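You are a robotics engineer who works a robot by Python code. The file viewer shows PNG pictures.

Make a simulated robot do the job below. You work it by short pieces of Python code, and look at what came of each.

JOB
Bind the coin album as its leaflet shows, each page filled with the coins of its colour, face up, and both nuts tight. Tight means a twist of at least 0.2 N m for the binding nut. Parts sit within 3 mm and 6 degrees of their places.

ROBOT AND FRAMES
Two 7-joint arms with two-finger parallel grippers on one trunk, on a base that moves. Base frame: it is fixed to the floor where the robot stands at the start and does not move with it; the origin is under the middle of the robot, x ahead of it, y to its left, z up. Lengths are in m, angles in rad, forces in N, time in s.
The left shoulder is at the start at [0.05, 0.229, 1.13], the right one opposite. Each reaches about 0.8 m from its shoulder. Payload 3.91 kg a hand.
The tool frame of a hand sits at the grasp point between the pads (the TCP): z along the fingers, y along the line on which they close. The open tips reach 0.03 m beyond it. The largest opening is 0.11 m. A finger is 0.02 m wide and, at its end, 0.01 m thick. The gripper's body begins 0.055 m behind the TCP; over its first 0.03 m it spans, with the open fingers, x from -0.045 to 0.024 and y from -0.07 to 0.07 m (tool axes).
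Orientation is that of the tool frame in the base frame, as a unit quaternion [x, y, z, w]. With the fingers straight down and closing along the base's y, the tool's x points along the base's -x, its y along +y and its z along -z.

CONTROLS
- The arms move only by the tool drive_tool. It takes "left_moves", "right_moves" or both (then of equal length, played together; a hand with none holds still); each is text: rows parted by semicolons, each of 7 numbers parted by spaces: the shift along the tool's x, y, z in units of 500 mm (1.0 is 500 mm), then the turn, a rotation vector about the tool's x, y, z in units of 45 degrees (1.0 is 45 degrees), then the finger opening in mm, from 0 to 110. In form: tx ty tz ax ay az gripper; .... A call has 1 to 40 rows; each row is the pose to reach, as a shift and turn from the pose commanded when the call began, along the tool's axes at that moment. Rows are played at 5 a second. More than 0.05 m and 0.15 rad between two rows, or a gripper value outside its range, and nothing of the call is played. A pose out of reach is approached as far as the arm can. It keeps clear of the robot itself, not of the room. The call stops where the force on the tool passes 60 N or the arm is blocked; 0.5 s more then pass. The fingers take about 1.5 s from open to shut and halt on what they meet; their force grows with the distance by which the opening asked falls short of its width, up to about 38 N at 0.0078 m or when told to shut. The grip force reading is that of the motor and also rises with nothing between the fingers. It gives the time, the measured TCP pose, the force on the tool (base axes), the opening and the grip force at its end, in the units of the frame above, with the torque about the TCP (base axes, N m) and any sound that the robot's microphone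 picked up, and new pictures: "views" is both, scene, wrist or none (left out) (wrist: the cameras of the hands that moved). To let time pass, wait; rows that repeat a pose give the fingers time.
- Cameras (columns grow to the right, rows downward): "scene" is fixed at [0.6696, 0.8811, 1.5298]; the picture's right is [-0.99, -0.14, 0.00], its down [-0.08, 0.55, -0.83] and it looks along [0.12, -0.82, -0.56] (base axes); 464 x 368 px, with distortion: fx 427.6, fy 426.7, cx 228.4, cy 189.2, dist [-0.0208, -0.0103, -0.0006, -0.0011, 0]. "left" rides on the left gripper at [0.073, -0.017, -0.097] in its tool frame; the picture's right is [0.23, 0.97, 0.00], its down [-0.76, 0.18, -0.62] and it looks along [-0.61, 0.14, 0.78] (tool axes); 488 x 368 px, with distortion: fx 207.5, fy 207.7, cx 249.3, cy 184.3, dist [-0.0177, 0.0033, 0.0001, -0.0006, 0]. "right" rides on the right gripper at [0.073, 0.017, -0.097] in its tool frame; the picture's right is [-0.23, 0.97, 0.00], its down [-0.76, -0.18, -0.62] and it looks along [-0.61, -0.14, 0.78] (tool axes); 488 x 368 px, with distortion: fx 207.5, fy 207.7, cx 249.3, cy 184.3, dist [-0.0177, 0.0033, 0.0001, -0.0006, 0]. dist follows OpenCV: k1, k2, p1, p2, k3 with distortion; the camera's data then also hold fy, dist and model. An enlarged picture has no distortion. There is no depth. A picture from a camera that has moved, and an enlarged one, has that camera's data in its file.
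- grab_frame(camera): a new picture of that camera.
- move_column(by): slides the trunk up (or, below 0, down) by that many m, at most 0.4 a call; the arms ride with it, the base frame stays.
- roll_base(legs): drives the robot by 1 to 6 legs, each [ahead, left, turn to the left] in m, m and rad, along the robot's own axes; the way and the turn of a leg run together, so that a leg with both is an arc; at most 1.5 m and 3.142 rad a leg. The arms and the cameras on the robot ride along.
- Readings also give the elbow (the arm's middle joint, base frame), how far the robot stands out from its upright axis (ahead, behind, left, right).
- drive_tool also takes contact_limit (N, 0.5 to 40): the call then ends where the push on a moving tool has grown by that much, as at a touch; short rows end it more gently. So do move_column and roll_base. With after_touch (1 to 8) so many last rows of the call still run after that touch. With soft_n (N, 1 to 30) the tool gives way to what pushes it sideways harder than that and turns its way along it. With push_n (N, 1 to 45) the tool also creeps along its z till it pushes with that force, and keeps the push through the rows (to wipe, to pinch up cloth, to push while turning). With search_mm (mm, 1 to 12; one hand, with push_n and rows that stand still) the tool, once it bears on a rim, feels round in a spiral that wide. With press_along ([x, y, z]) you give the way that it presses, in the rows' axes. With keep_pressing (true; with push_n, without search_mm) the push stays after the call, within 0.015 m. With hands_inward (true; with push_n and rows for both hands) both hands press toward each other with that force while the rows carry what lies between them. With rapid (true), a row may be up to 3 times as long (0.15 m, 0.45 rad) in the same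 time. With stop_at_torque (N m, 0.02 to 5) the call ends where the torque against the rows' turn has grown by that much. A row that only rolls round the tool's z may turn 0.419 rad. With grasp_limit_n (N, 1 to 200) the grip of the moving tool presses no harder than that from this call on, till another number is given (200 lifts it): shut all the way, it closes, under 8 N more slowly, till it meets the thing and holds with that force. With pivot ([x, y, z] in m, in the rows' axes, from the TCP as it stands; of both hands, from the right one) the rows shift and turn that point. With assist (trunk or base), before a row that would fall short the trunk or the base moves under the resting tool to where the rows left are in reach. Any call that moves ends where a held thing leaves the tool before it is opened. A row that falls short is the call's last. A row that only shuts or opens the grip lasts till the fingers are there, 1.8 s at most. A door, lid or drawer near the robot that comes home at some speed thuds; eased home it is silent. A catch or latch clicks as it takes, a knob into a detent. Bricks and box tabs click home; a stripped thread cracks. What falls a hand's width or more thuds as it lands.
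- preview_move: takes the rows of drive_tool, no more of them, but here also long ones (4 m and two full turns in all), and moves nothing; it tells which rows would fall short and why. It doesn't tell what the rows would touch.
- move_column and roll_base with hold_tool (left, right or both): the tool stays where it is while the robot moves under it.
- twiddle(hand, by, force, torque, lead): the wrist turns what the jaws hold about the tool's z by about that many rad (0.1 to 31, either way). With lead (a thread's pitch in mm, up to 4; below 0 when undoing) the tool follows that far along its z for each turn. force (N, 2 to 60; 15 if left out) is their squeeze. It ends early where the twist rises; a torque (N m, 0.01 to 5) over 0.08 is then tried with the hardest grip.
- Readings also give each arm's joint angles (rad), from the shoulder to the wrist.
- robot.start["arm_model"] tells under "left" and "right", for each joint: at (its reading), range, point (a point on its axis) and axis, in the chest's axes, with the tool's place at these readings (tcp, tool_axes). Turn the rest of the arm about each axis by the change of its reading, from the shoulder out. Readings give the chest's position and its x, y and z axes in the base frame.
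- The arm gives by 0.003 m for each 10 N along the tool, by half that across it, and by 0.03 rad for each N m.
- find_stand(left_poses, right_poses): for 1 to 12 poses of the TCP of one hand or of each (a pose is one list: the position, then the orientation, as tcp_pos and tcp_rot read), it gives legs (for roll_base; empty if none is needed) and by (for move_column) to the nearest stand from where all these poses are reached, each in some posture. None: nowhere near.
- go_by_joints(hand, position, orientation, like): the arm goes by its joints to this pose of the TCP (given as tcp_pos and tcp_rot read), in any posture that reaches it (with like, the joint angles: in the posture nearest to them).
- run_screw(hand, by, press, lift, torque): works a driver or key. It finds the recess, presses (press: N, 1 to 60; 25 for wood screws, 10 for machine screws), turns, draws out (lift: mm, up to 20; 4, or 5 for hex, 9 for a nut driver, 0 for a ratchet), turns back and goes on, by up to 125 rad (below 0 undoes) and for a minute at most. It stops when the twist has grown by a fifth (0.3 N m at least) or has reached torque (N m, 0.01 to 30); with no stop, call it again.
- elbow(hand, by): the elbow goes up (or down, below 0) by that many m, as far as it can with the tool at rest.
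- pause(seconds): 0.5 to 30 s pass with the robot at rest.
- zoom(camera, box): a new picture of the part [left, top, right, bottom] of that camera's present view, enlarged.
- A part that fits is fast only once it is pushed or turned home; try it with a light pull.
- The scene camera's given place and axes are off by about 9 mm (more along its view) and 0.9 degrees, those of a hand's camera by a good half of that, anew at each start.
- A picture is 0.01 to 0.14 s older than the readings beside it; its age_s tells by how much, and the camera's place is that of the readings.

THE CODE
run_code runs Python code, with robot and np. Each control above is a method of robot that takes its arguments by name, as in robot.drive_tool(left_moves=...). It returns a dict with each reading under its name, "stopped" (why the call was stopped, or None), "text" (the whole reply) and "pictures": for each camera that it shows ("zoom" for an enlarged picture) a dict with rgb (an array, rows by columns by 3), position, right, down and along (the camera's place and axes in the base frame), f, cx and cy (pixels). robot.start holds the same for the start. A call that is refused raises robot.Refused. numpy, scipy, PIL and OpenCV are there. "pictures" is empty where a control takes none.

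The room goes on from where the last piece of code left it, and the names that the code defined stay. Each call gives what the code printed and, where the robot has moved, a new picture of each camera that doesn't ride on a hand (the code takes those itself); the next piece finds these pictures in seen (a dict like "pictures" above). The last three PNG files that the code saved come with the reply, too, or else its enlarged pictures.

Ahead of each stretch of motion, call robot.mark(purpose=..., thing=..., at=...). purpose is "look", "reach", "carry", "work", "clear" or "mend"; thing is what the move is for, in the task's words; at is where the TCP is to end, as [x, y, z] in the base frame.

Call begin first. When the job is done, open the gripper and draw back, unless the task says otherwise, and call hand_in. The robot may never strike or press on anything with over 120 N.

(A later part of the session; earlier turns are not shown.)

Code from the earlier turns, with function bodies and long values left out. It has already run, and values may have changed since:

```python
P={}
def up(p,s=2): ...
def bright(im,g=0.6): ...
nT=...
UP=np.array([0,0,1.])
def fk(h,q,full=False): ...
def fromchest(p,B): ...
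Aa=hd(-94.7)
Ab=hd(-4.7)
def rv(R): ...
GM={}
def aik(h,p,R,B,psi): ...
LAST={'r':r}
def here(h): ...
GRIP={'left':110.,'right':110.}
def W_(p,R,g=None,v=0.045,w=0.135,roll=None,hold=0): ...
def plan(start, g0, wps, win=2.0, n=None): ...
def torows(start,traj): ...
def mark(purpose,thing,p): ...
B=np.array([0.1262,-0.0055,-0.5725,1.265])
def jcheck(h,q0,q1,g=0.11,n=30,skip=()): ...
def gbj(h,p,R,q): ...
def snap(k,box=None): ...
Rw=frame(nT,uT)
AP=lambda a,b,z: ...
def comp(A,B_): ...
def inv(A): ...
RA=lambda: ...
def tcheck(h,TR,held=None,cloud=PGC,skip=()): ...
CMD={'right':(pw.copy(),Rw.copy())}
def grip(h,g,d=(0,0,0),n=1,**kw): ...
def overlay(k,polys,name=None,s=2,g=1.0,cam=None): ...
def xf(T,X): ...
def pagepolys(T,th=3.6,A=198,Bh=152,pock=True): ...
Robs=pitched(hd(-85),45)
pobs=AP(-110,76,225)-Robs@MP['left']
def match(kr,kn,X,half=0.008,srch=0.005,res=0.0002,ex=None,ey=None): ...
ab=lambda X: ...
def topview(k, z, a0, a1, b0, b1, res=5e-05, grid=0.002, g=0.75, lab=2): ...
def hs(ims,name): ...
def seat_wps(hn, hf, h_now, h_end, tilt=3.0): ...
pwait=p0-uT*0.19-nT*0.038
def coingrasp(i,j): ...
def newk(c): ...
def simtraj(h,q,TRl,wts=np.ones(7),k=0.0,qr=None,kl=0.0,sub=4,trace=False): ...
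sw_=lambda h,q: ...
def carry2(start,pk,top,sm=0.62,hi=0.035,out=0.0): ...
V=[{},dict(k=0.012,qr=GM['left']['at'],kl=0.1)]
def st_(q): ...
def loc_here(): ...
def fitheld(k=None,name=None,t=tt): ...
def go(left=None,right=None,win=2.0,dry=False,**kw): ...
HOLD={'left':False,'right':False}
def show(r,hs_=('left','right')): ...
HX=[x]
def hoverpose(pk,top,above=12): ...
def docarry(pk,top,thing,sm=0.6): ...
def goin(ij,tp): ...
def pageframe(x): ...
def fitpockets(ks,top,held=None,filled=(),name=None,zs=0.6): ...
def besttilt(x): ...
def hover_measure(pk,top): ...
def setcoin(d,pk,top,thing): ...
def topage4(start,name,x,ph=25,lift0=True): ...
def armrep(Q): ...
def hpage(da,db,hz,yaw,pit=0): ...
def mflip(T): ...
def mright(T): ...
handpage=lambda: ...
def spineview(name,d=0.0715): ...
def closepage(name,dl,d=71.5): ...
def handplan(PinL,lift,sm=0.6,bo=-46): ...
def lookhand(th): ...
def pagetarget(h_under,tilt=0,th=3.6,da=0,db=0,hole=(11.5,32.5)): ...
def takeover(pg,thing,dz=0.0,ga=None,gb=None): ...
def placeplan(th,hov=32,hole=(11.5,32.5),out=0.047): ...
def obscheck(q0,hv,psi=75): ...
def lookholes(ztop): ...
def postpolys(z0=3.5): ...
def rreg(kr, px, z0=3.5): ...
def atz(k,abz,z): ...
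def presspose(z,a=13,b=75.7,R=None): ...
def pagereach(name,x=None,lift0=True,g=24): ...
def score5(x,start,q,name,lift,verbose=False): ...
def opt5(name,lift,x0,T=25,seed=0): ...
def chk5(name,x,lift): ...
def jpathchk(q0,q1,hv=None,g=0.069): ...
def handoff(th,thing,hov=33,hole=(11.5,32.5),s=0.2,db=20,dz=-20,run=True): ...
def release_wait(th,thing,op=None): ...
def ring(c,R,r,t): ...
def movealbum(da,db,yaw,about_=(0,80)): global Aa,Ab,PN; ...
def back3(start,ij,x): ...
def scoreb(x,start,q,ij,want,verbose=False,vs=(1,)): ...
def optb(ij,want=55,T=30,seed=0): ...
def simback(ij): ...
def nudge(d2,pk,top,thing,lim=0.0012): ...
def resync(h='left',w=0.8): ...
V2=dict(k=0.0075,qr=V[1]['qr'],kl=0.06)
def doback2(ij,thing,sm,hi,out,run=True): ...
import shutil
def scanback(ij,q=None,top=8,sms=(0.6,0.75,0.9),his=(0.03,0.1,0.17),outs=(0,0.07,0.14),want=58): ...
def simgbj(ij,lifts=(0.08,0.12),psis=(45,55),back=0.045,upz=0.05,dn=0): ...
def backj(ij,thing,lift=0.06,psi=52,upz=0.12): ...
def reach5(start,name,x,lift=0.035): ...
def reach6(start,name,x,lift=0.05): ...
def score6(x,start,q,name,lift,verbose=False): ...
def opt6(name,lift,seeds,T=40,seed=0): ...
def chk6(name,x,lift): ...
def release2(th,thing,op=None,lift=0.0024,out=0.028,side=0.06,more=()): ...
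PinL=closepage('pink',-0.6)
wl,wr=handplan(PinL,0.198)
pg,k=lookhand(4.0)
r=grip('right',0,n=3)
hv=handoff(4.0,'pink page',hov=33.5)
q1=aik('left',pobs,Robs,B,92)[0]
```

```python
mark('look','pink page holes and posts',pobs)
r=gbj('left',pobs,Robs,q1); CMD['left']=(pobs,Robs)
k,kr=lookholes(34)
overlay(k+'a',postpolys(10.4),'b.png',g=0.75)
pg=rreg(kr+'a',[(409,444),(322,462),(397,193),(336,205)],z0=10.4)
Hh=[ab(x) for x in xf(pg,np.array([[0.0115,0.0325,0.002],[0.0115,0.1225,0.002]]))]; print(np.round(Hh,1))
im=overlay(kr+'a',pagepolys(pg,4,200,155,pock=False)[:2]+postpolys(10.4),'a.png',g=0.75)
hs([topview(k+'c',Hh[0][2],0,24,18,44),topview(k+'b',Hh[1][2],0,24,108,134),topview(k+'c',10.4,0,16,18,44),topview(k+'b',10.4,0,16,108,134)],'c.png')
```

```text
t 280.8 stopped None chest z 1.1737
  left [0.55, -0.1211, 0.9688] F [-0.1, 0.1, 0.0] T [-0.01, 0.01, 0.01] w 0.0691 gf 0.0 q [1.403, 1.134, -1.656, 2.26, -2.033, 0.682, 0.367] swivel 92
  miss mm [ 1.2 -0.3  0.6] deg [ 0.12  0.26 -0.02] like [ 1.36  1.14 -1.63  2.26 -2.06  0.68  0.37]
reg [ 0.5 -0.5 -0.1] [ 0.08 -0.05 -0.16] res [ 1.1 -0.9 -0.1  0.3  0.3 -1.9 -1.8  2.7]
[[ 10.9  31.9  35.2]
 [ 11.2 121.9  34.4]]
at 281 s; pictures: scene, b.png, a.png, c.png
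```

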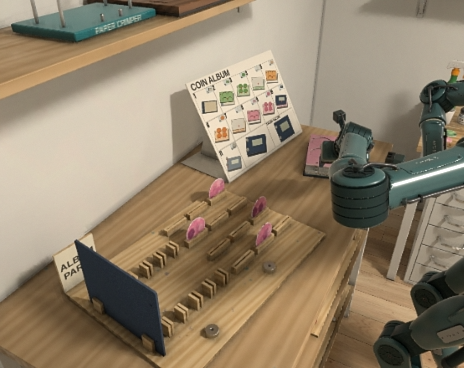

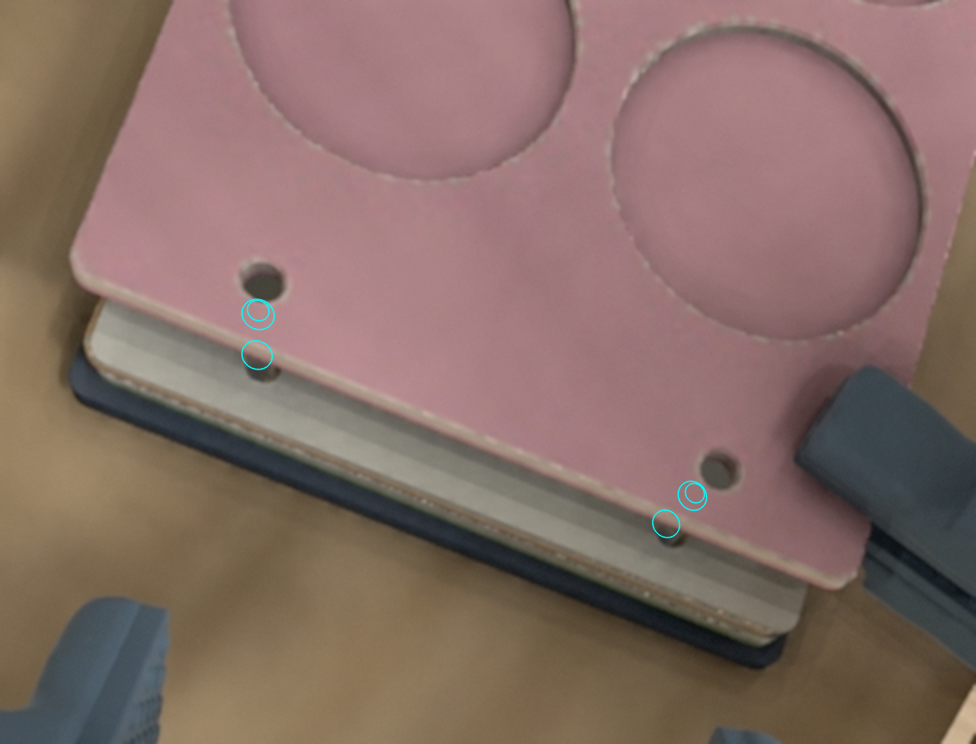

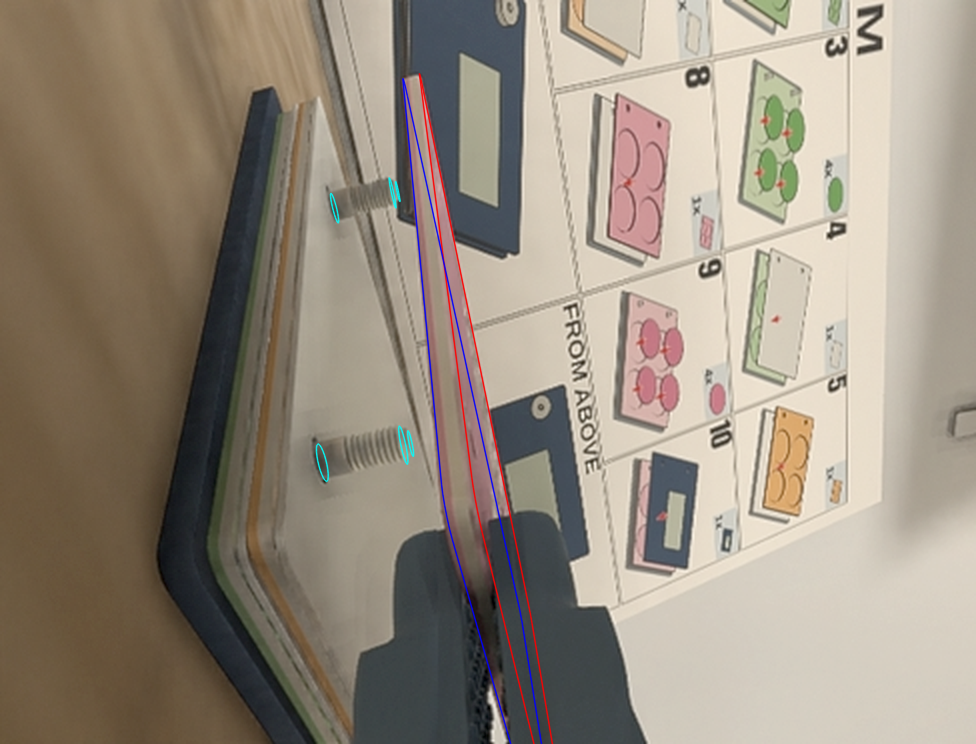

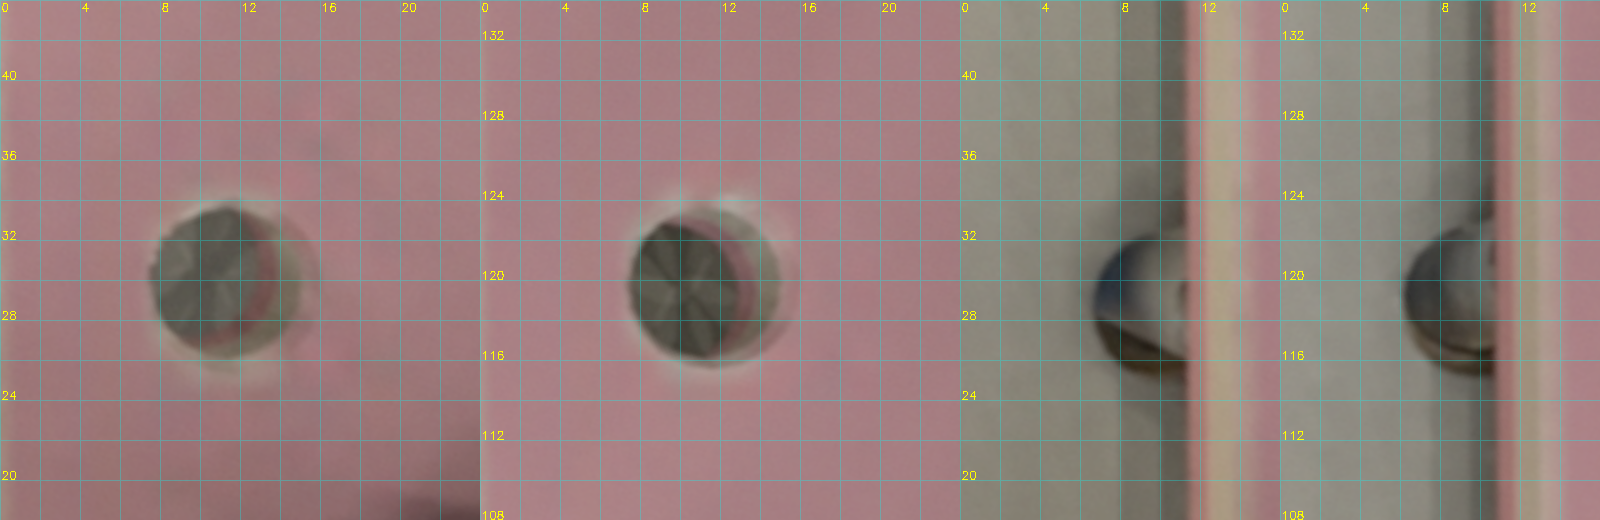

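```python
wr,T2=seat_wps((12.5,30.6),(12.7,120.8),31.2,19.8,tilt=2.8)
mark('carry','pink page',T2[0]); r=go(right=wr,win=1,contact_limit=4)
k,kr=lookholes(16); snap(kr+'b',[212,110,292,190]); bright(up(P[kr+'b']),0.7).save('a.png')
```

```text
corr [-1.1  -0.03] 0.13
t 282.1 stopped None chest z 1.1737
  right [0.4641, -0.2233, 0.8884] F [0.6, -0.4, 0.1] T [0.05, 0.06, 0.01] w 0.0032 gf 37.5 q [1.175, 0.23, -2.241, 1.969, -0.572, -1.763, -2.66] swivel 95
  right rows 5, miss mm [ 1.8 -1.  -0.5] deg [-0.09  0.29 -0.27]
at 282 s; pictures: scene, b.png, a.png
```

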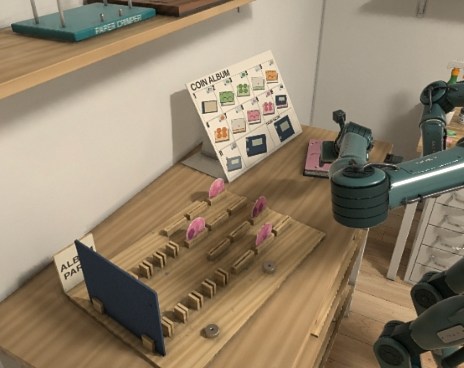

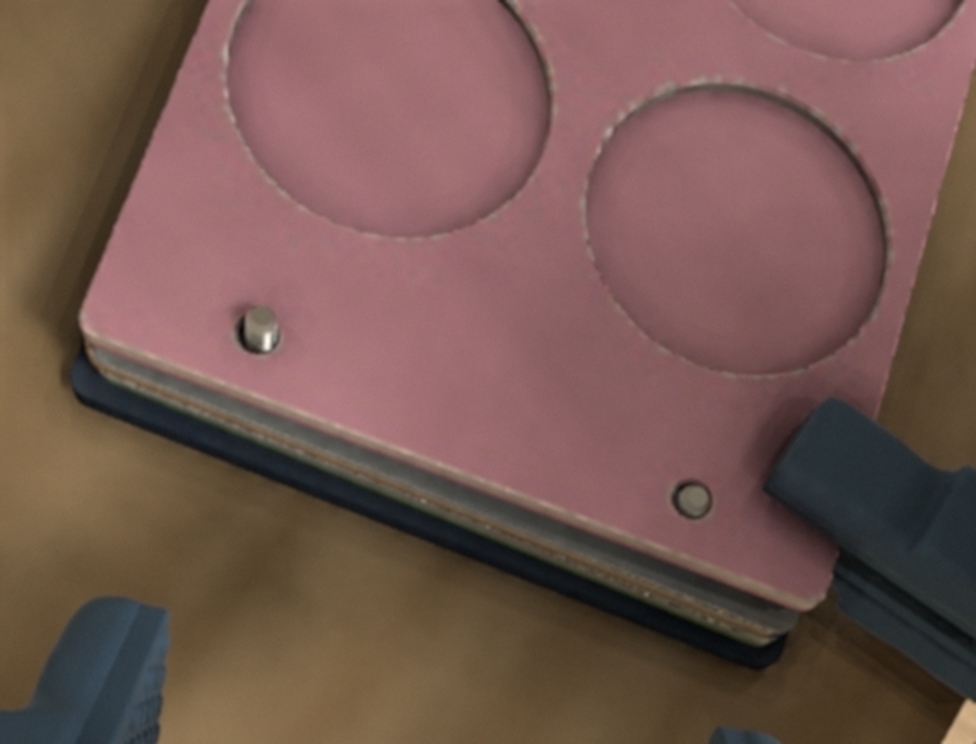

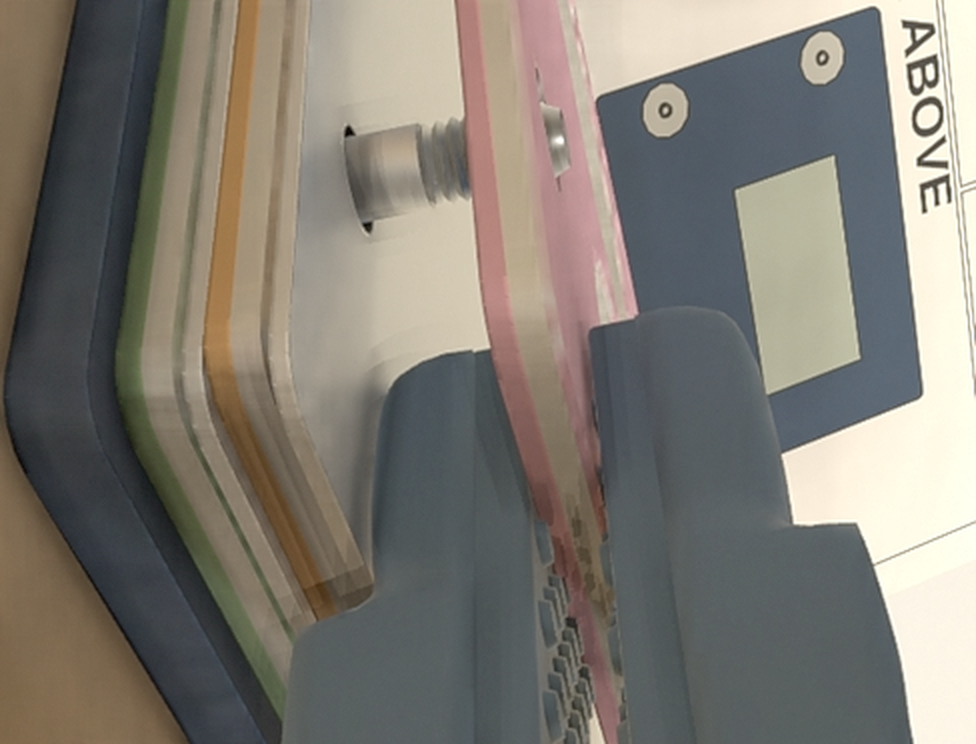

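```python
def release3(th,thing,op,lift,out=0.026,side=0.06,after=(),pre=0.5,**kw):
    p0,R0_=CMD['right']; p1=p0+UP*lift; p2=p1-Ab*out+Aa*out*side
    wr=[W_(p2,R0_,op,v=0.007)]+[m(p2,R0_) for m in after]
    T_=[(p0+UP*lift*pre,R0_,0),(p1,R0_,op),(p1,R0_,op),(p1,R0_,op)]+plan((p1,R0_),op,wr,1)
    tcheck('right',T_); mark('clear',thing,wr[-1]['p'])
    r=robot.drive_tool(right_moves=torows((p0,R0_),T_),**kw); show(r,['right']); HOLD['right']=False; GRIP['right']=T_[-1][2]
    CMD['right']=here('right') if r['stopped'] else (wr[-1]['p'],wr[-1]['R']); return r
r=release3(4.0,'pink page',9.0,0.0029,after=(lambda p2,R:W_(p2-nT*0.025+UP*0.008,R,14,v=0.02),lambda p2,R:W_(pwait,Rw,26)))
k2=newk('l'); snap(k2+'a',[170,20,350,160]); up(P[k2+'a']).save('b.png'); snap(k2+'b',[185,50,265,110]); snap(k2+'c',[255,85,335,145]); hs([np.array(up(P[k2+'b'],1)),np.array(up(P[k2+'c'],1))],'a.png')
for X in (AP(-40,130,-5.3),AP(-30,10,-5.3)):
    a_,b_,sc,d=match(k+'a',k2+'a',X,half=0.014); print('table',round(sc,2),(RA().T@d*1000).round(2))
for X in (AP(-2,156,0),AP(-2,-4,0)):
    a_,b_,sc,d=match(k+'a',k2+'a',X,half=0.003); print('corner',round(sc,2),(RA().T@d*1000).round(2))
```

```text
right hand (0.014, 'table', 0) wrist (0.055, 'table', 0)
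t 285.5 stopped None chest z 1.1726
  right [0.3657, -0.3925, 0.9203] F [1.6, -0.7, 0.7] T [0.02, -0.02, 0.02] w 0.0262 gf 0.1 q [1.162, 1.033, -2.199, 2.225, -1.026, -1.321, -2.578] swivel 110
table 1.0 [0.1  0.09 0.  ]
table 1.0 [ 0.21 -0.37  0.  ]
corner 1.0 [0.14 0.21 0.  ]
corner 0.99 [0.02 0.19 0.  ]
at 285 s; pictures: scene, b.png, a.png
```

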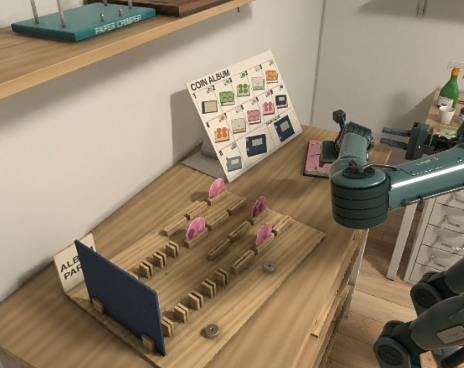

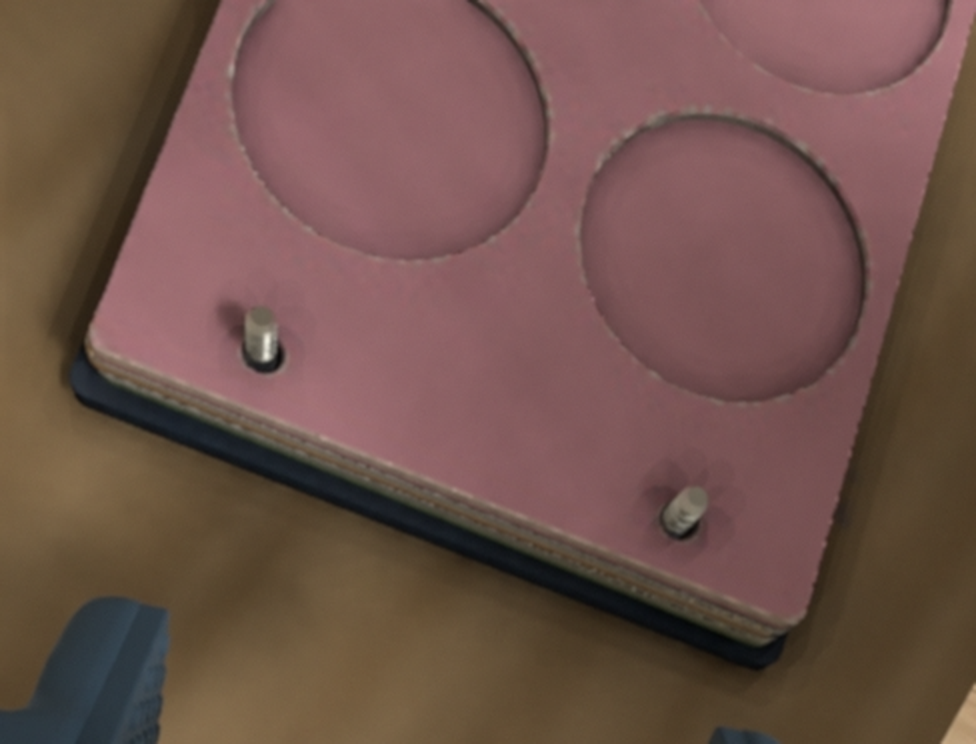

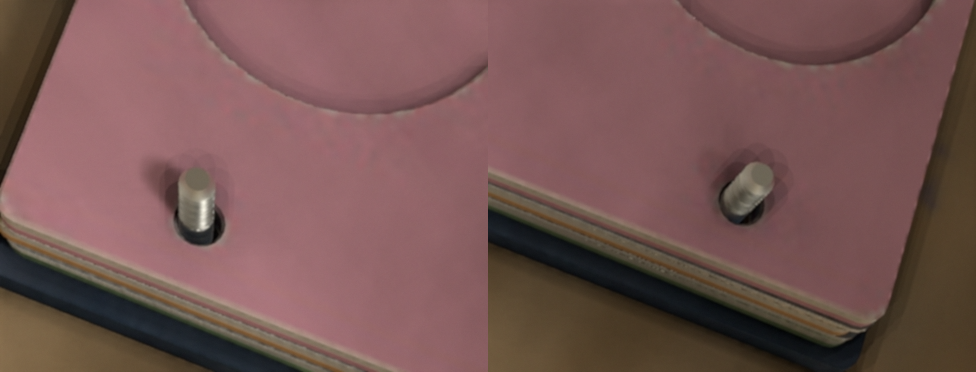

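```python
FILLED=[]; TOP=13.6
print(B,LAST['r']['chest position']); B[3]=1.175
xp=fitpockets([k2+'a'],TOP,None,[],name='c.png')
ij=(0,1); p,R=coingrasp(*ij)
for back,upz in ((0.045,0.05),(0.02,0.08),(0,0.11)):
    pj=p-R[:,2]*back+UP*upz
    for psi in (48,56):
        q1=aik('left',pj,R,B,psi)[0]; print(back,upz,psi,q1.round(2),end=' '); jcheck('left',np.array(LAST['r']['left_joint angles']),q1,g=0.069)
```

```text
[ 0.1262 -0.0055 -0.5725  1.1799] [0.1268, -0.0052, 1.1726]
pockets [110.87  74.68  14.5    0.5   33.65  -0.12  -0.09] n 165 med 0.32
0.045 0.05 48 [-0.42  0.73  0.7   2.36 -2.28  1.31  0.21] left hand (0.045, (0, 1), np.float64(0.93)) arm (0.12, 'table', np.float64(0.57)) dev 0.077 len 0.42
0.045 0.05 56 [-0.53  0.83  0.72  2.36 -2.26  1.21  0.29] left hand (0.04, (0, 1), np.float64(0.9)) arm (0.133, 'table', np.float64(0.53)) dev 0.061 len 0.39
0.02 0.08 48 [-0.33  0.8   0.65  2.31 -2.28  1.34  0.25] left hand (0.054, (0, 1), np.float64(0.97)) arm (0.126, 'table', np.float64(0.6)) dev 0.079 len 0.40
0.02 0.08 56 [-0.44  0.9   0.67  2.31 -2.25  1.24  0.33] left hand (0.052, (0, 1), np.float64(0.93)) arm (0.14, 'table', np.float64(0.57)) dev 0.063 len 0.38
0 0.11 48 [-0.24  0.86  0.6   2.28 -2.26  1.37  0.28] left hand (0.07, (0, 1), np.float64(1.0)) arm (0.132, 'table', np.float64(0.63)) dev 0.081 len 0.39
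0 0.11 56 [-0.36  0.96  0.63  2.28 -2.22  1.27  0.36] left hand (0.068, (0, 1), np.float64(0.97)) arm (0.148, 'table', np.float64(0.57)) dev 0.065 len 0.37
at 285 s; pictures: c.png
```

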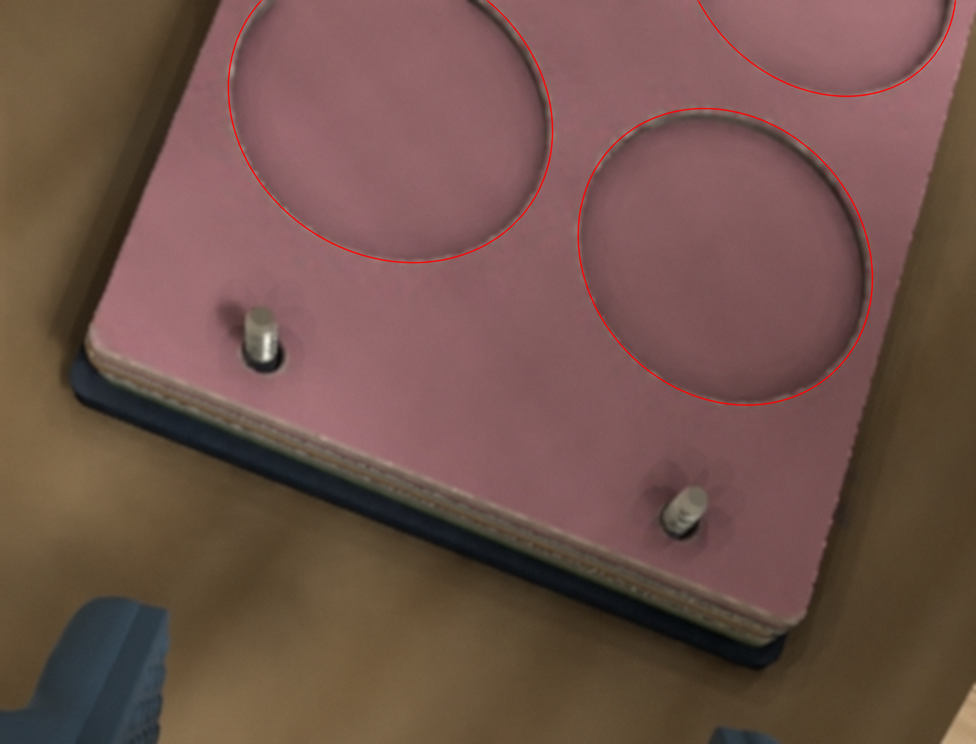

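```python
pj=p-R[:,2]*0.045+UP*0.05; q1=aik('left',pj,R,B,50)[0]
mark('reach','pink coin',p); r=gbj('left',pj,R,q1); CMD['left']=(pj,R)
tp=loc_here()
```

```text
t 289.9 stopped None chest z 1.1749
  left [0.6756, 0.1558, 0.9948] F [-0.5, -0.7, 0.2] T [-0.03, 0.01, -0.01] w 0.0691 gf 0.2 q [-0.682, 0.932, 0.782, 2.358, -2.236, 1.098, 0.389] swivel 64
  miss mm [1.4 1.2 0.8] deg [-0.05  0.12 -0.12] like [-0.44  0.75  0.7   2.36 -2.27  1.28  0.23]
loc [ 0.9 -0.3  0. ] [0.01 0.13 0.04] n 464 med 0.34 inl 458
true-cmd [1.1 0.7 1. ] [-0.22  0.05 -0.18]
at 290 s; pictures: scene, a.png
```

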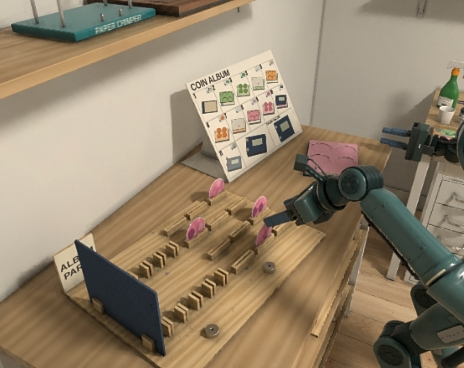

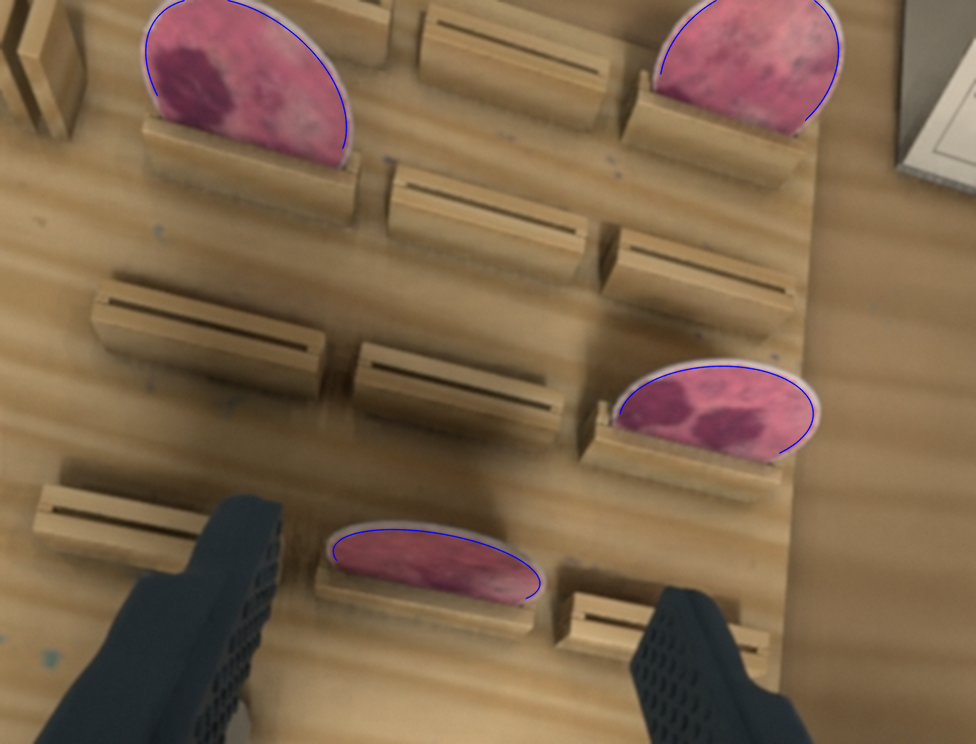

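```python
goin(ij,tp); shutil.copy('a.png','b.png')
d=docarry('fo',TOP,'pink coin')
```

```text
t 292.2 stopped None chest z 1.1767
  left [0.7038, 0.1395, 0.9156] F [0.5, 0.1, 0.3] T [-0.01, 0.02, -0.02] w 0.0691 gf 0.1 q [-0.574, 0.948, 0.424, 2.173, -2.47, 0.876, 0.456] swivel 69
  left rows 9, miss mm [ 1.5  1.6 -1. ] deg [ 0.08 -0.07  0.26]
loc [-0.3 -1.1  2.3] [-0.01  1.05  0.01] n 238 med 0.44 inl 211
true-cmd [ 2.3  0.1 -2.7] [-0.92 -0.21  0.08]
t 293.3 stopped None chest z 1.1767
  left [0.7009, 0.14, 0.9182] F [0.2, 0.8, -0.3] T [0.01, -0.02, 0.03] w 0.0624 gf 9.8 q [-0.59, 0.941, 0.445, 2.187, -2.464, 0.88, 0.449] swivel 68
held [ 0.52  0.11 24.8   0.63 -0.42 30.23] {'n': 68, 'med': 0.57, 'inl': 45}
28 rows; every row is in reach
['113F', '75'] (np.float64(0.0585), (1, 0), 'box', 0, 'row', 0.0) 74 0.055
Traceback (most recent call last):
  File "code190", line 2, in <module>
    d=docarry('fo',TOP,'pink coin')
  File "code76", line 22, in docarry
    print(sims,cl,hg,hc); assert all('F' not in s and int(s)<100 for s in sims) and hg>15 and hc>0.012 and cl[0]>0.003
                                 ^^^^^^^^^^^^^^^^^^^^^^^^^^^^^^^^^^^^^^^^^^^^^^^^^^^^^^^^^^^^^^^^^^^^^^^^^^^^^^^^^^^^^
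AssertionError
at 293 s; pictures: scene, a.png, b.png
```

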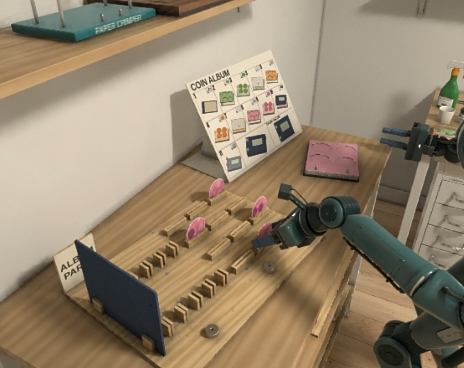

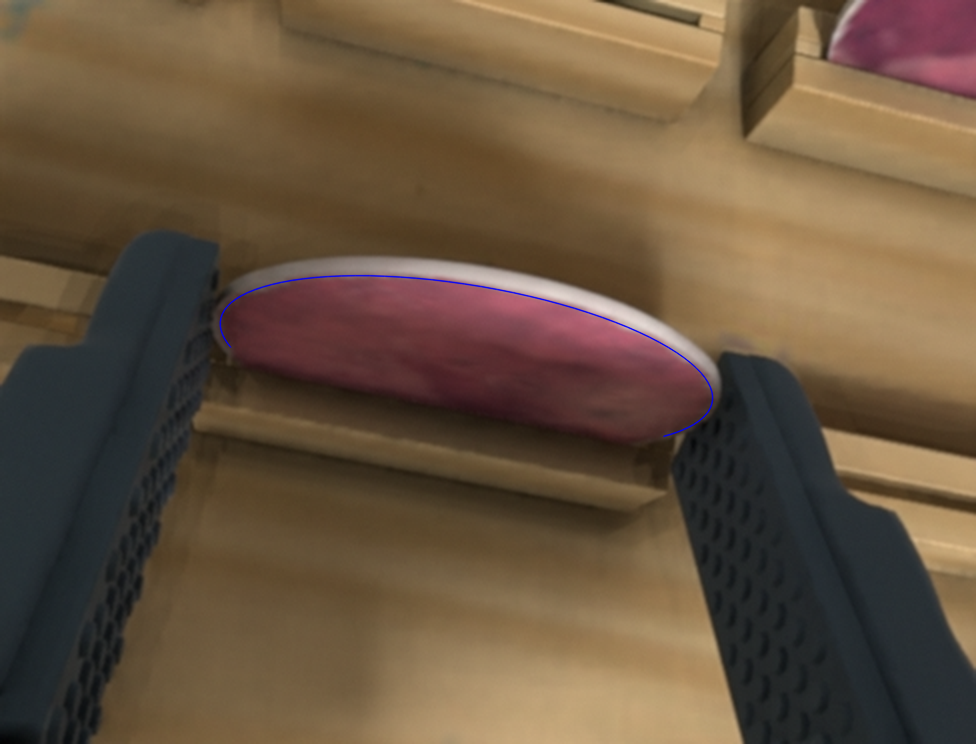

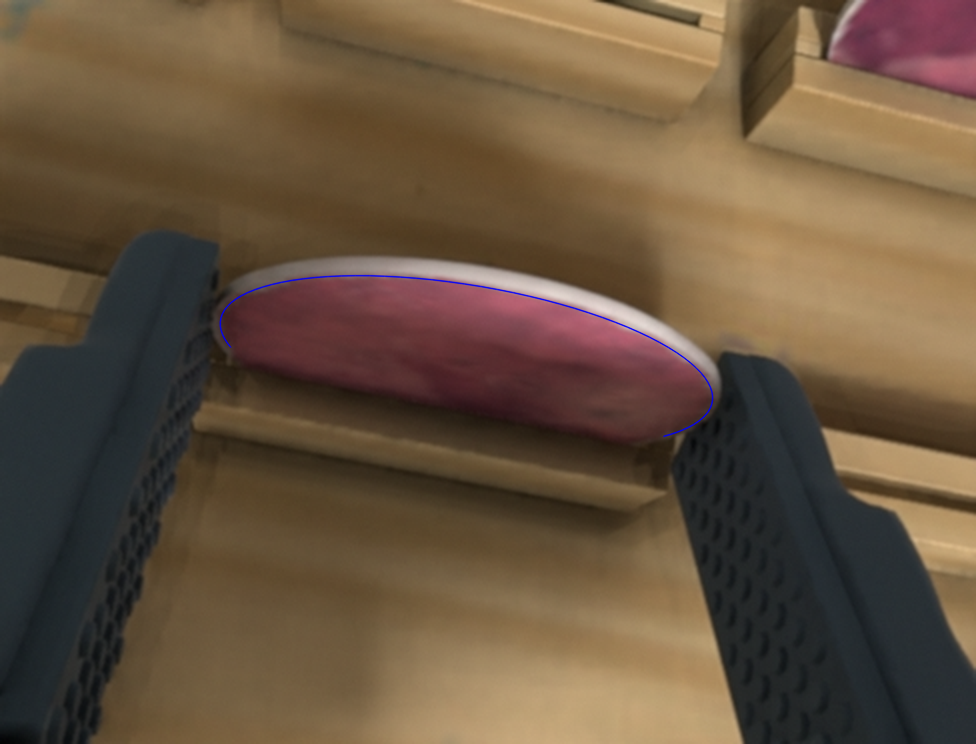

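```python
def scancarry(pk,top,n=8):
    q=LAST['r']['left_joint angles']; o=[]; rg=GM['left']['rg']
    for sm in (0.3,0.45,0.6,0.75):
        for hi in (0.0,0.03,0.08):
            for out in (-0.04,0,0.05,0.1):
                wl=carry2(CMD['left'],pk,top,sm,hi,out); T_=plan(CMD['left'],62,wl); Qs=[simtraj('left',q,T_,sub=1,trace=True,**v) for v in V]
                mg=min(np.minimum(Q-rg[:,0],rg[:,1]-Q).min() for Q in Qs); q2=max(Q[:,1].max() for Q in Qs); stp=max(np.abs(np.diff(Q,axis=0)).max() for Q in Qs)
                sc=len(T_)+0.2*max(sw_('left',Q[-1]) for Q in Qs)+60*max(0,0.12-mg)+60*max(0,q2-1.25)+20*hi+10*stp
                o.append((round(sc,1),sm,hi,out,st_(Qs[0][-1]),st_(Qs[1][-1]),round(q2,2),round(mg,2),round(stp,2),len(T_)))
    for x in sorted(o)[:n]: print([float(y) if not isinstance(y,str) else y for y in x])
    return sorted(o)[0]
b=scancarry('fo',TOP)
```

```text
[140.3, 0.6, 0.0, -0.04, '113F', '74', 2.57, 0.0, 0.35, 28.0]
[140.7, 0.6, 0.0, 0.1, '113F', '73', 2.57, 0.0, 0.39, 28.0]
[140.9, 0.45, 0.03, -0.04, '113F', '78', 2.57, 0.0, 0.35, 28.0]
[141.2, 0.75, 0.0, 0.1, '113F', '71', 2.57, 0.0, 0.33, 29.0]
[141.2, 0.75, 0.03, 0.05, '113F', '114F', 2.57, 0.0, 0.35, 28.0]
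[141.5, 0.45, 0.0, -0.04, '113F', '78', 2.57, 0.0, 0.46, 28.0]
[141.7, 0.45, 0.0, 0.05, '113F', '77', 2.57, 0.0, 0.48, 28.0]
[142.0, 0.75, 0.0, 0.05, '113F', '71', 2.57, 0.0, 0.51, 28.0]
at 293 s; pictures: none, as the robot has not moved
```

```python
q=LAST['r']['left_joint angles']; wl=carry2(CMD['left'],'fo',TOP,0.6,0.02); T_=plan(CMD['left'],62,wl)
for psi in (68,62,56,50):
    q0=aik('left',*CMD['left'],B,psi)[0]; print(psi,'elbow z',fromchest(fk('left',q0,True)[2],B)[3].round(3))
    for v in (V[0],V2,V[1]):
        Q=simtraj('left',q0,T_,sub=2,trace=True,**v); print('   ',st_(Q[-1]),'q2max %.2f'%Q[:,1].max(),'step',np.abs(np.diff(Q,axis=0)).max().round(2),'q1min %.2f'%Q[:,0].min())
print(LAST['r']['left_elbow'])
```

```text
68 elbow z [0.364 0.416 1.015]
    113F q2max 2.57 step 0.21 q1min -1.15
    114F q2max 2.57 step 0.36 q1min -1.15
    75 q2max 1.42 step 0.39 q1min -0.54
62 elbow z [0.356 0.403 0.993]
    113F q2max 2.57 step 0.31 q1min -1.15
    73 q2max 1.37 step 0.35 q1min -0.49
    74 q2max 1.25 step 0.27 q1min -0.48
56 elbow z [0.348 0.388 0.971]
    70 q2max 1.39 step 0.37 q1min -0.44
    72 q2max 1.21 step 0.25 q1min -0.43
    74 q2max 1.14 step 0.22 q1min -0.43
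50 elbow z [0.342 0.37  0.952]
    69 q2max 1.21 step 0.26 q1min -0.39
    71 q2max 1.10 step 0.21 q1min -0.38
    73 q2max 1.05 step 0.19 q1min -0.38
[0.3615, 0.4184, 1.0201]
at 293 s; pictures: none, as the robot has not moved
```

```python
mark('carry','pink coin',hoverpose('fo',TOP)[0])
r=robot.elbow(hand='left',by=-0.055); show(r,['left'])
x,held=fitheld(name='b.png'); HX[0]=x
d=docarry('fo',TOP,'pink coin')
```

```text
t 294.1 stopped None chest z 1.1747
  left [0.7007, 0.14, 0.9182] F [-1.5, -0.5, -0.6] T [-0.02, -0.01, 0.03] w 0.0625 gf 10.8 q [-0.45, 0.752, 0.461, 2.189, -2.445, 1.023, 0.243] swivel 55
held [ 0.46 -0.57 21.36 -2.66 -0.13 30.36] {'n': 63, 'med': 0.49, 'inl': 44}
28 rows; every row is in reach
['68', '72'] (np.float64(0.0585), (1, 0), 'box', 0, 'row', 0.0) 83 0.055
t 300.4 stopped None chest z 1.1725
  left [0.5744, -0.36, 0.9237] F [-0.3, 0.6, -0.7] T [0.0, -0.04, -0.01] w 0.0625 gf 10.4 q [1.321, -0.049, -1.386, 1.045, -2.161, 1.485, -1.983] swivel 73
  left rows 28, miss mm [-1.4  3.   2.1] deg [-0.13  0.12  0.19]
held [ 0.26  0.08 25.48  2.18  0.01 30.22] {'n': 120, 'med': 0.43, 'inl': 101}
pockets [109.43  75.18  15.41   0.51  33.47   0.     0.01] n 252 med 0.44
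delta [ -0.86   1.13 -12.28] hgt 8.4 tilt 25.8 low edge -6.1
at 300 s; pictures: scene, b.png, a.png
```

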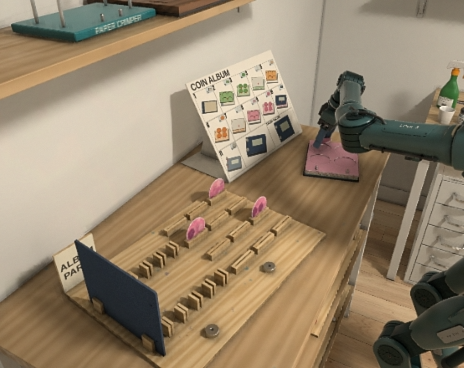

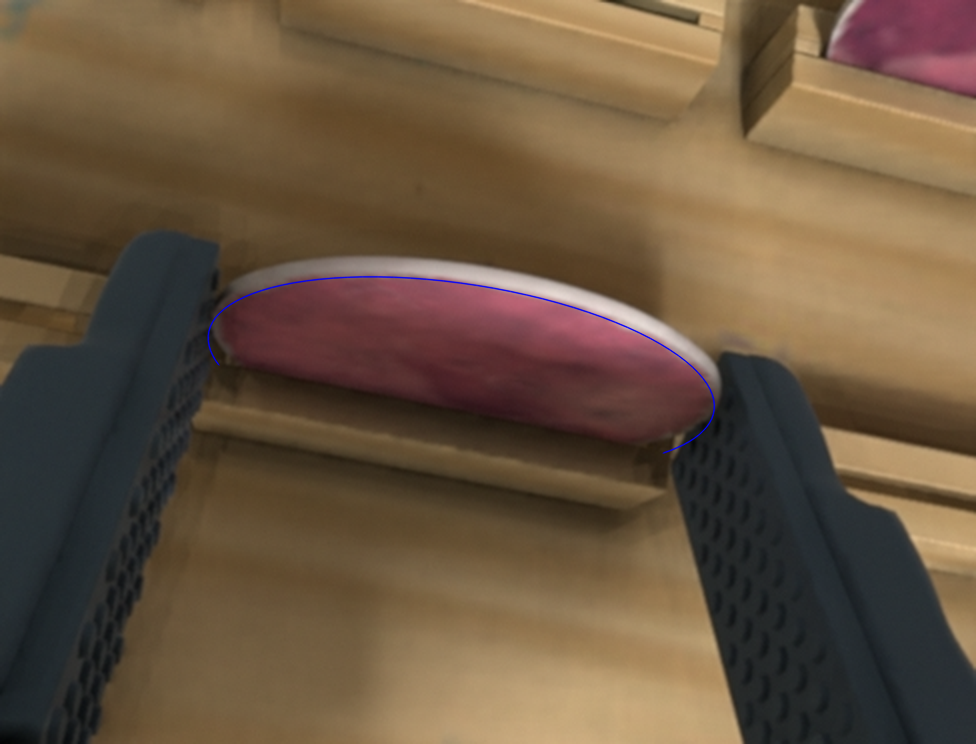

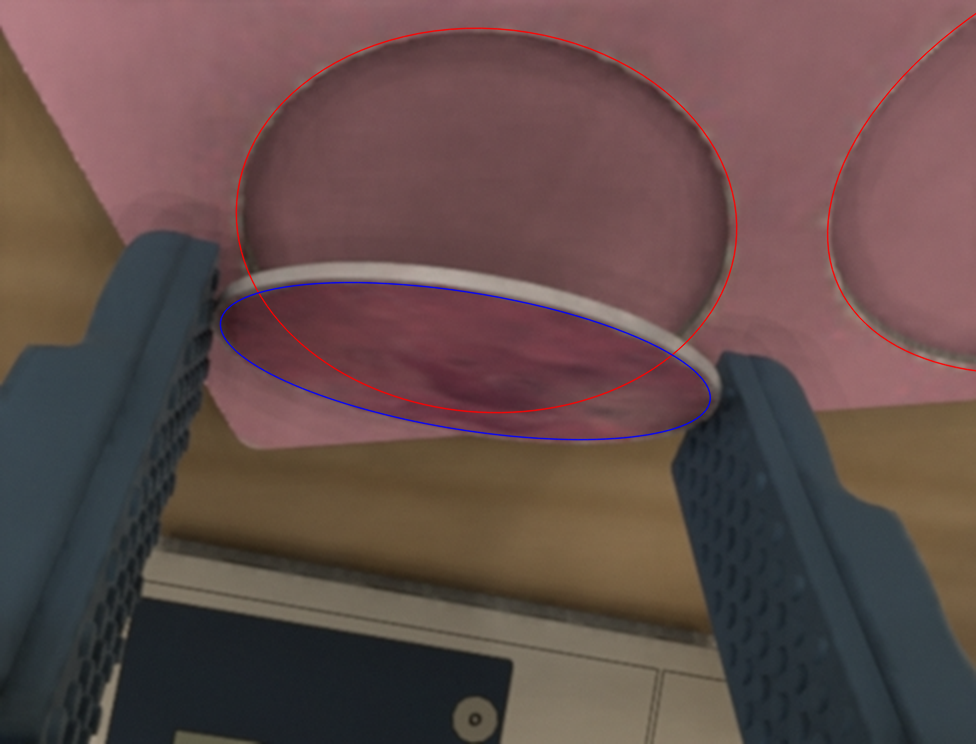

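```python
x=np.array([0.26,0.08,25.48,2.18,0.01,30.22]); HX[0]=x; t,hg=besttilt(x); print(t,hg)
p1,R1=hoverpose('fo',TOP); p0,R0_=CMD['left']; cin=np.array([x[0]+0.66,0,x[2]+0.75])/1000
c0=p0+R0_@cin; dz=d[2]+(hg-8.4)/1000; print(np.degrees(rv(R1@R0_.T)),dz)
```

```text
13.702492782531962 9.739191584684605
[-4.6258 -8.6999  0.    ] -0.01093604066381231
at 300 s; pictures: none, as the robot has not moved
```

```python
c1_=c0+d*[0.8,0.8,0]+UP*(dz+0.006)
r=go(left=[W_(c1_-R1@cin,R1,v=0.005,w=0.08)],win=1)
d=hover_measure('fo',TOP)
```

```text
t 301.5 stopped None chest z 1.1756
  left [0.5704, -0.3589, 0.9167] F [-0.1, 0.6, -0.8] T [0.01, -0.02, 0.0] w 0.0625 gf 10.0 q [1.279, -0.005, -1.442, 1.201, -2.346, 1.452, -1.847] swivel 74
  left rows 4, miss mm [-1.4  1.9  0.9] deg [0.42 0.01 0.21]
held [ 0.39  0.14 25.36  2.33  0.06 30.22] {'n': 118, 'med': 0.45, 'inl': 95}
pockets [109.45  76.01  14.89   0.48  33.43   0.     0.03] n 251 med 0.41
delta [-0.97  0.69 -5.41] hgt 9.8 tilt 16.2 low edge 0.0
at 302 s; pictures: scene, a.png
```

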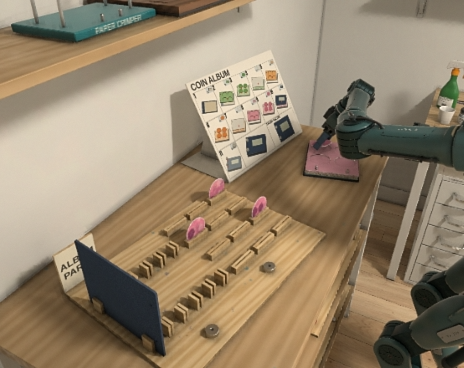

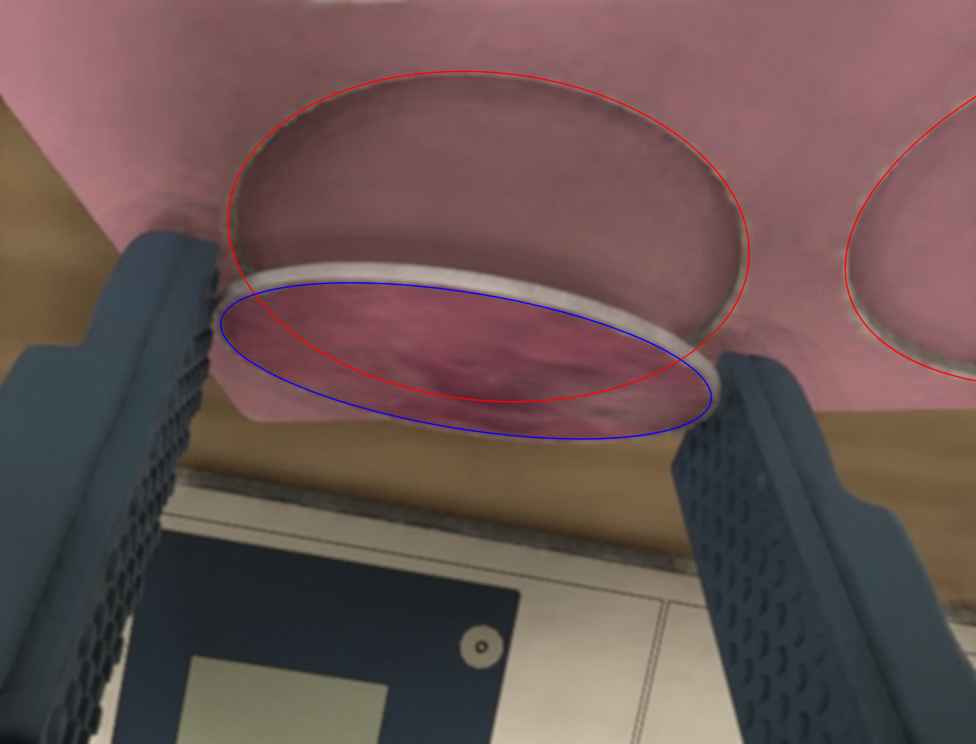

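```python
TOP=13.9
d2=setcoin(d*[0.7,0.7,1],'fo',TOP,'pink coin')
```

```text
t 302.3 stopped None chest z 1.1756
  left [0.5716, -0.3588, 0.9142] F [-0.3, -0.1, -0.2] T [-0.03, -0.04, 0.02] w 0.0625 gf 10.4 q [1.274, -0.005, -1.447, 1.192, -2.349, 1.442, -1.848] swivel 74
  left rows 3, miss mm [-2.3  1.5  1.9] deg [0.29 0.   0.14]
held [ 0.28  0.07 25.47  2.21 -0.02 30.22] {'n': 118, 'med': 0.46, 'inl': 100}
pockets [109.44  75.    14.91   0.55  33.41  -0.01  -0.01] n 229 med 0.44
delta [-0.99 -0.03 -0.96] hgt 9.7 tilt 16.1 low edge 0.1
t 303.1 stopped None chest z 1.1756
  left [0.5716, -0.3588, 0.9141] F [0.0, -0.4, -0.5] T [0.01, -0.01, 0.03] w 0.0707 gf 0.0 q [1.274, -0.005, -1.447, 1.192, -2.349, 1.44, -1.848] swivel 74
at 303 s; pictures: scene, a.png, b.png
```

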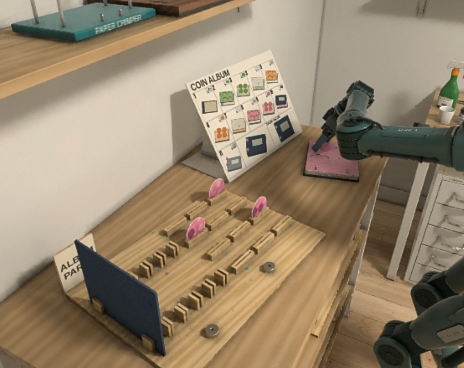

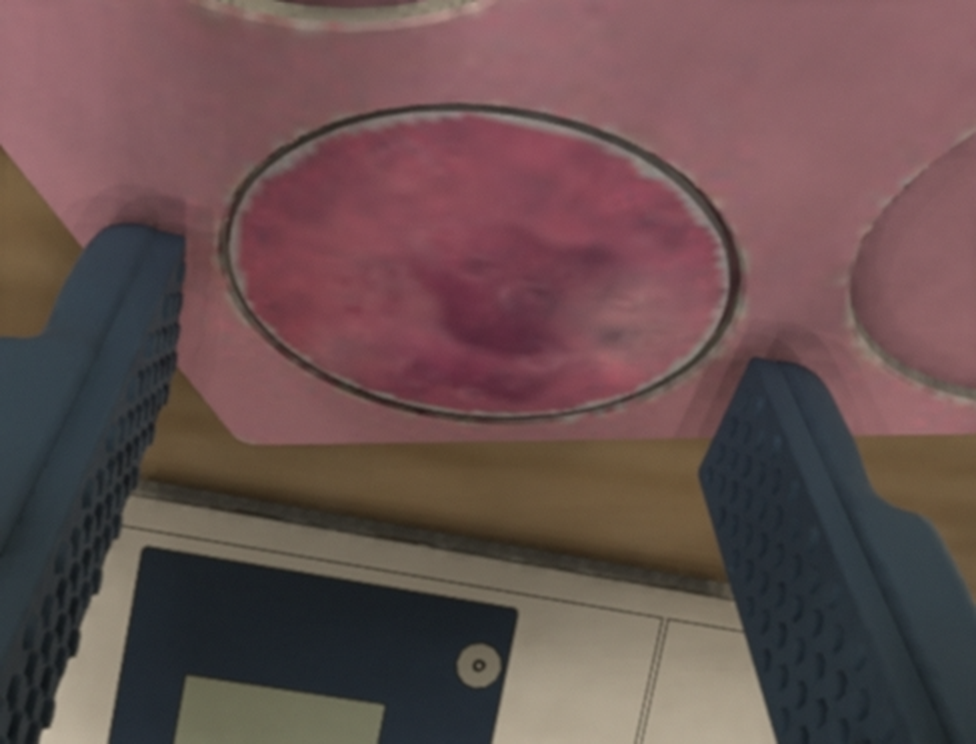

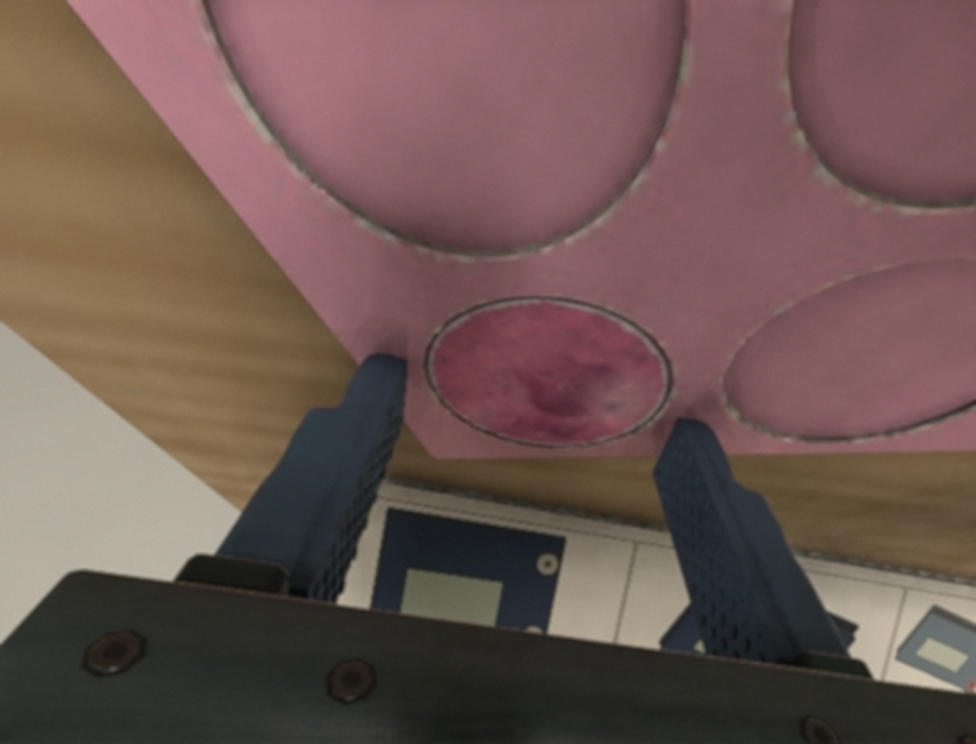

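```python
B[3]=1.175
for x in ((3,0),(2,2),(1,0)): print(x); scanback(x,top=4,sms=(0.45,0.6,0.75,0.9),his=(0.03,0.08,0.14),outs=(-0.04,0.02,0.08),want=55)
```

```text
(3, 0)
[28.3, 0.45, 0.03, 0.02, '55', '58', 0.92, 0.32, 'j5 row 26', 27.0, 0.018]
[28.3, 0.45, 0.03, 0.08, '56', '58', 0.92, 0.32, 'j5 row 26', 27.0, 0.013]
[28.3, 0.6, 0.03, 0.02, '54', '58', 0.91, 0.3, 'j5 row 16', 27.0, 0.031]
[28.3, 0.6, 0.03, 0.08, '55', '58', 0.91, 0.32, 'j5 row 17', 27.0, 0.022]
(2, 2)
[49.2, 0.9, 0.14, -0.04, '58', '75', 1.39, 0.1, 'j6 row 20', 33.0, 0.054]
[50.4, 0.6, 0.03, 0.08, '89', '91', 1.51, 0.4, 'j5 row 13', 27.0, 0.024]
[50.8, 0.75, 0.03, 0.08, '84', '89', 1.49, 0.3, 'j5 row 17', 29.0, 0.022]
[50.9, 0.75, 0.08, 0.08, '80', '88', 1.48, 0.36, 'j5 row 17', 29.0, 0.048]
(1, 0)
[39.5, 0.75, 0.14, 0.02, '65', '78', 1.32, 0.13, 'j6 row 17', 28.0, 0.057]
[39.7, 0.75, 0.08, 0.02, '69', '80', 1.35, 0.22, 'j6 row 17', 27.0, 0.05]
[39.9, 0.75, 0.03, 0.08, '74', '82', 1.36, 0.21, 'j5 row 17', 27.0, 0.043]
[40.5, 0.75, 0.14, 0.08, '68', '79', 1.33, 0.25, 'j5 row 27', 28.0, 0.057]
at 303 s; pictures: none, as the robot has not moved
```

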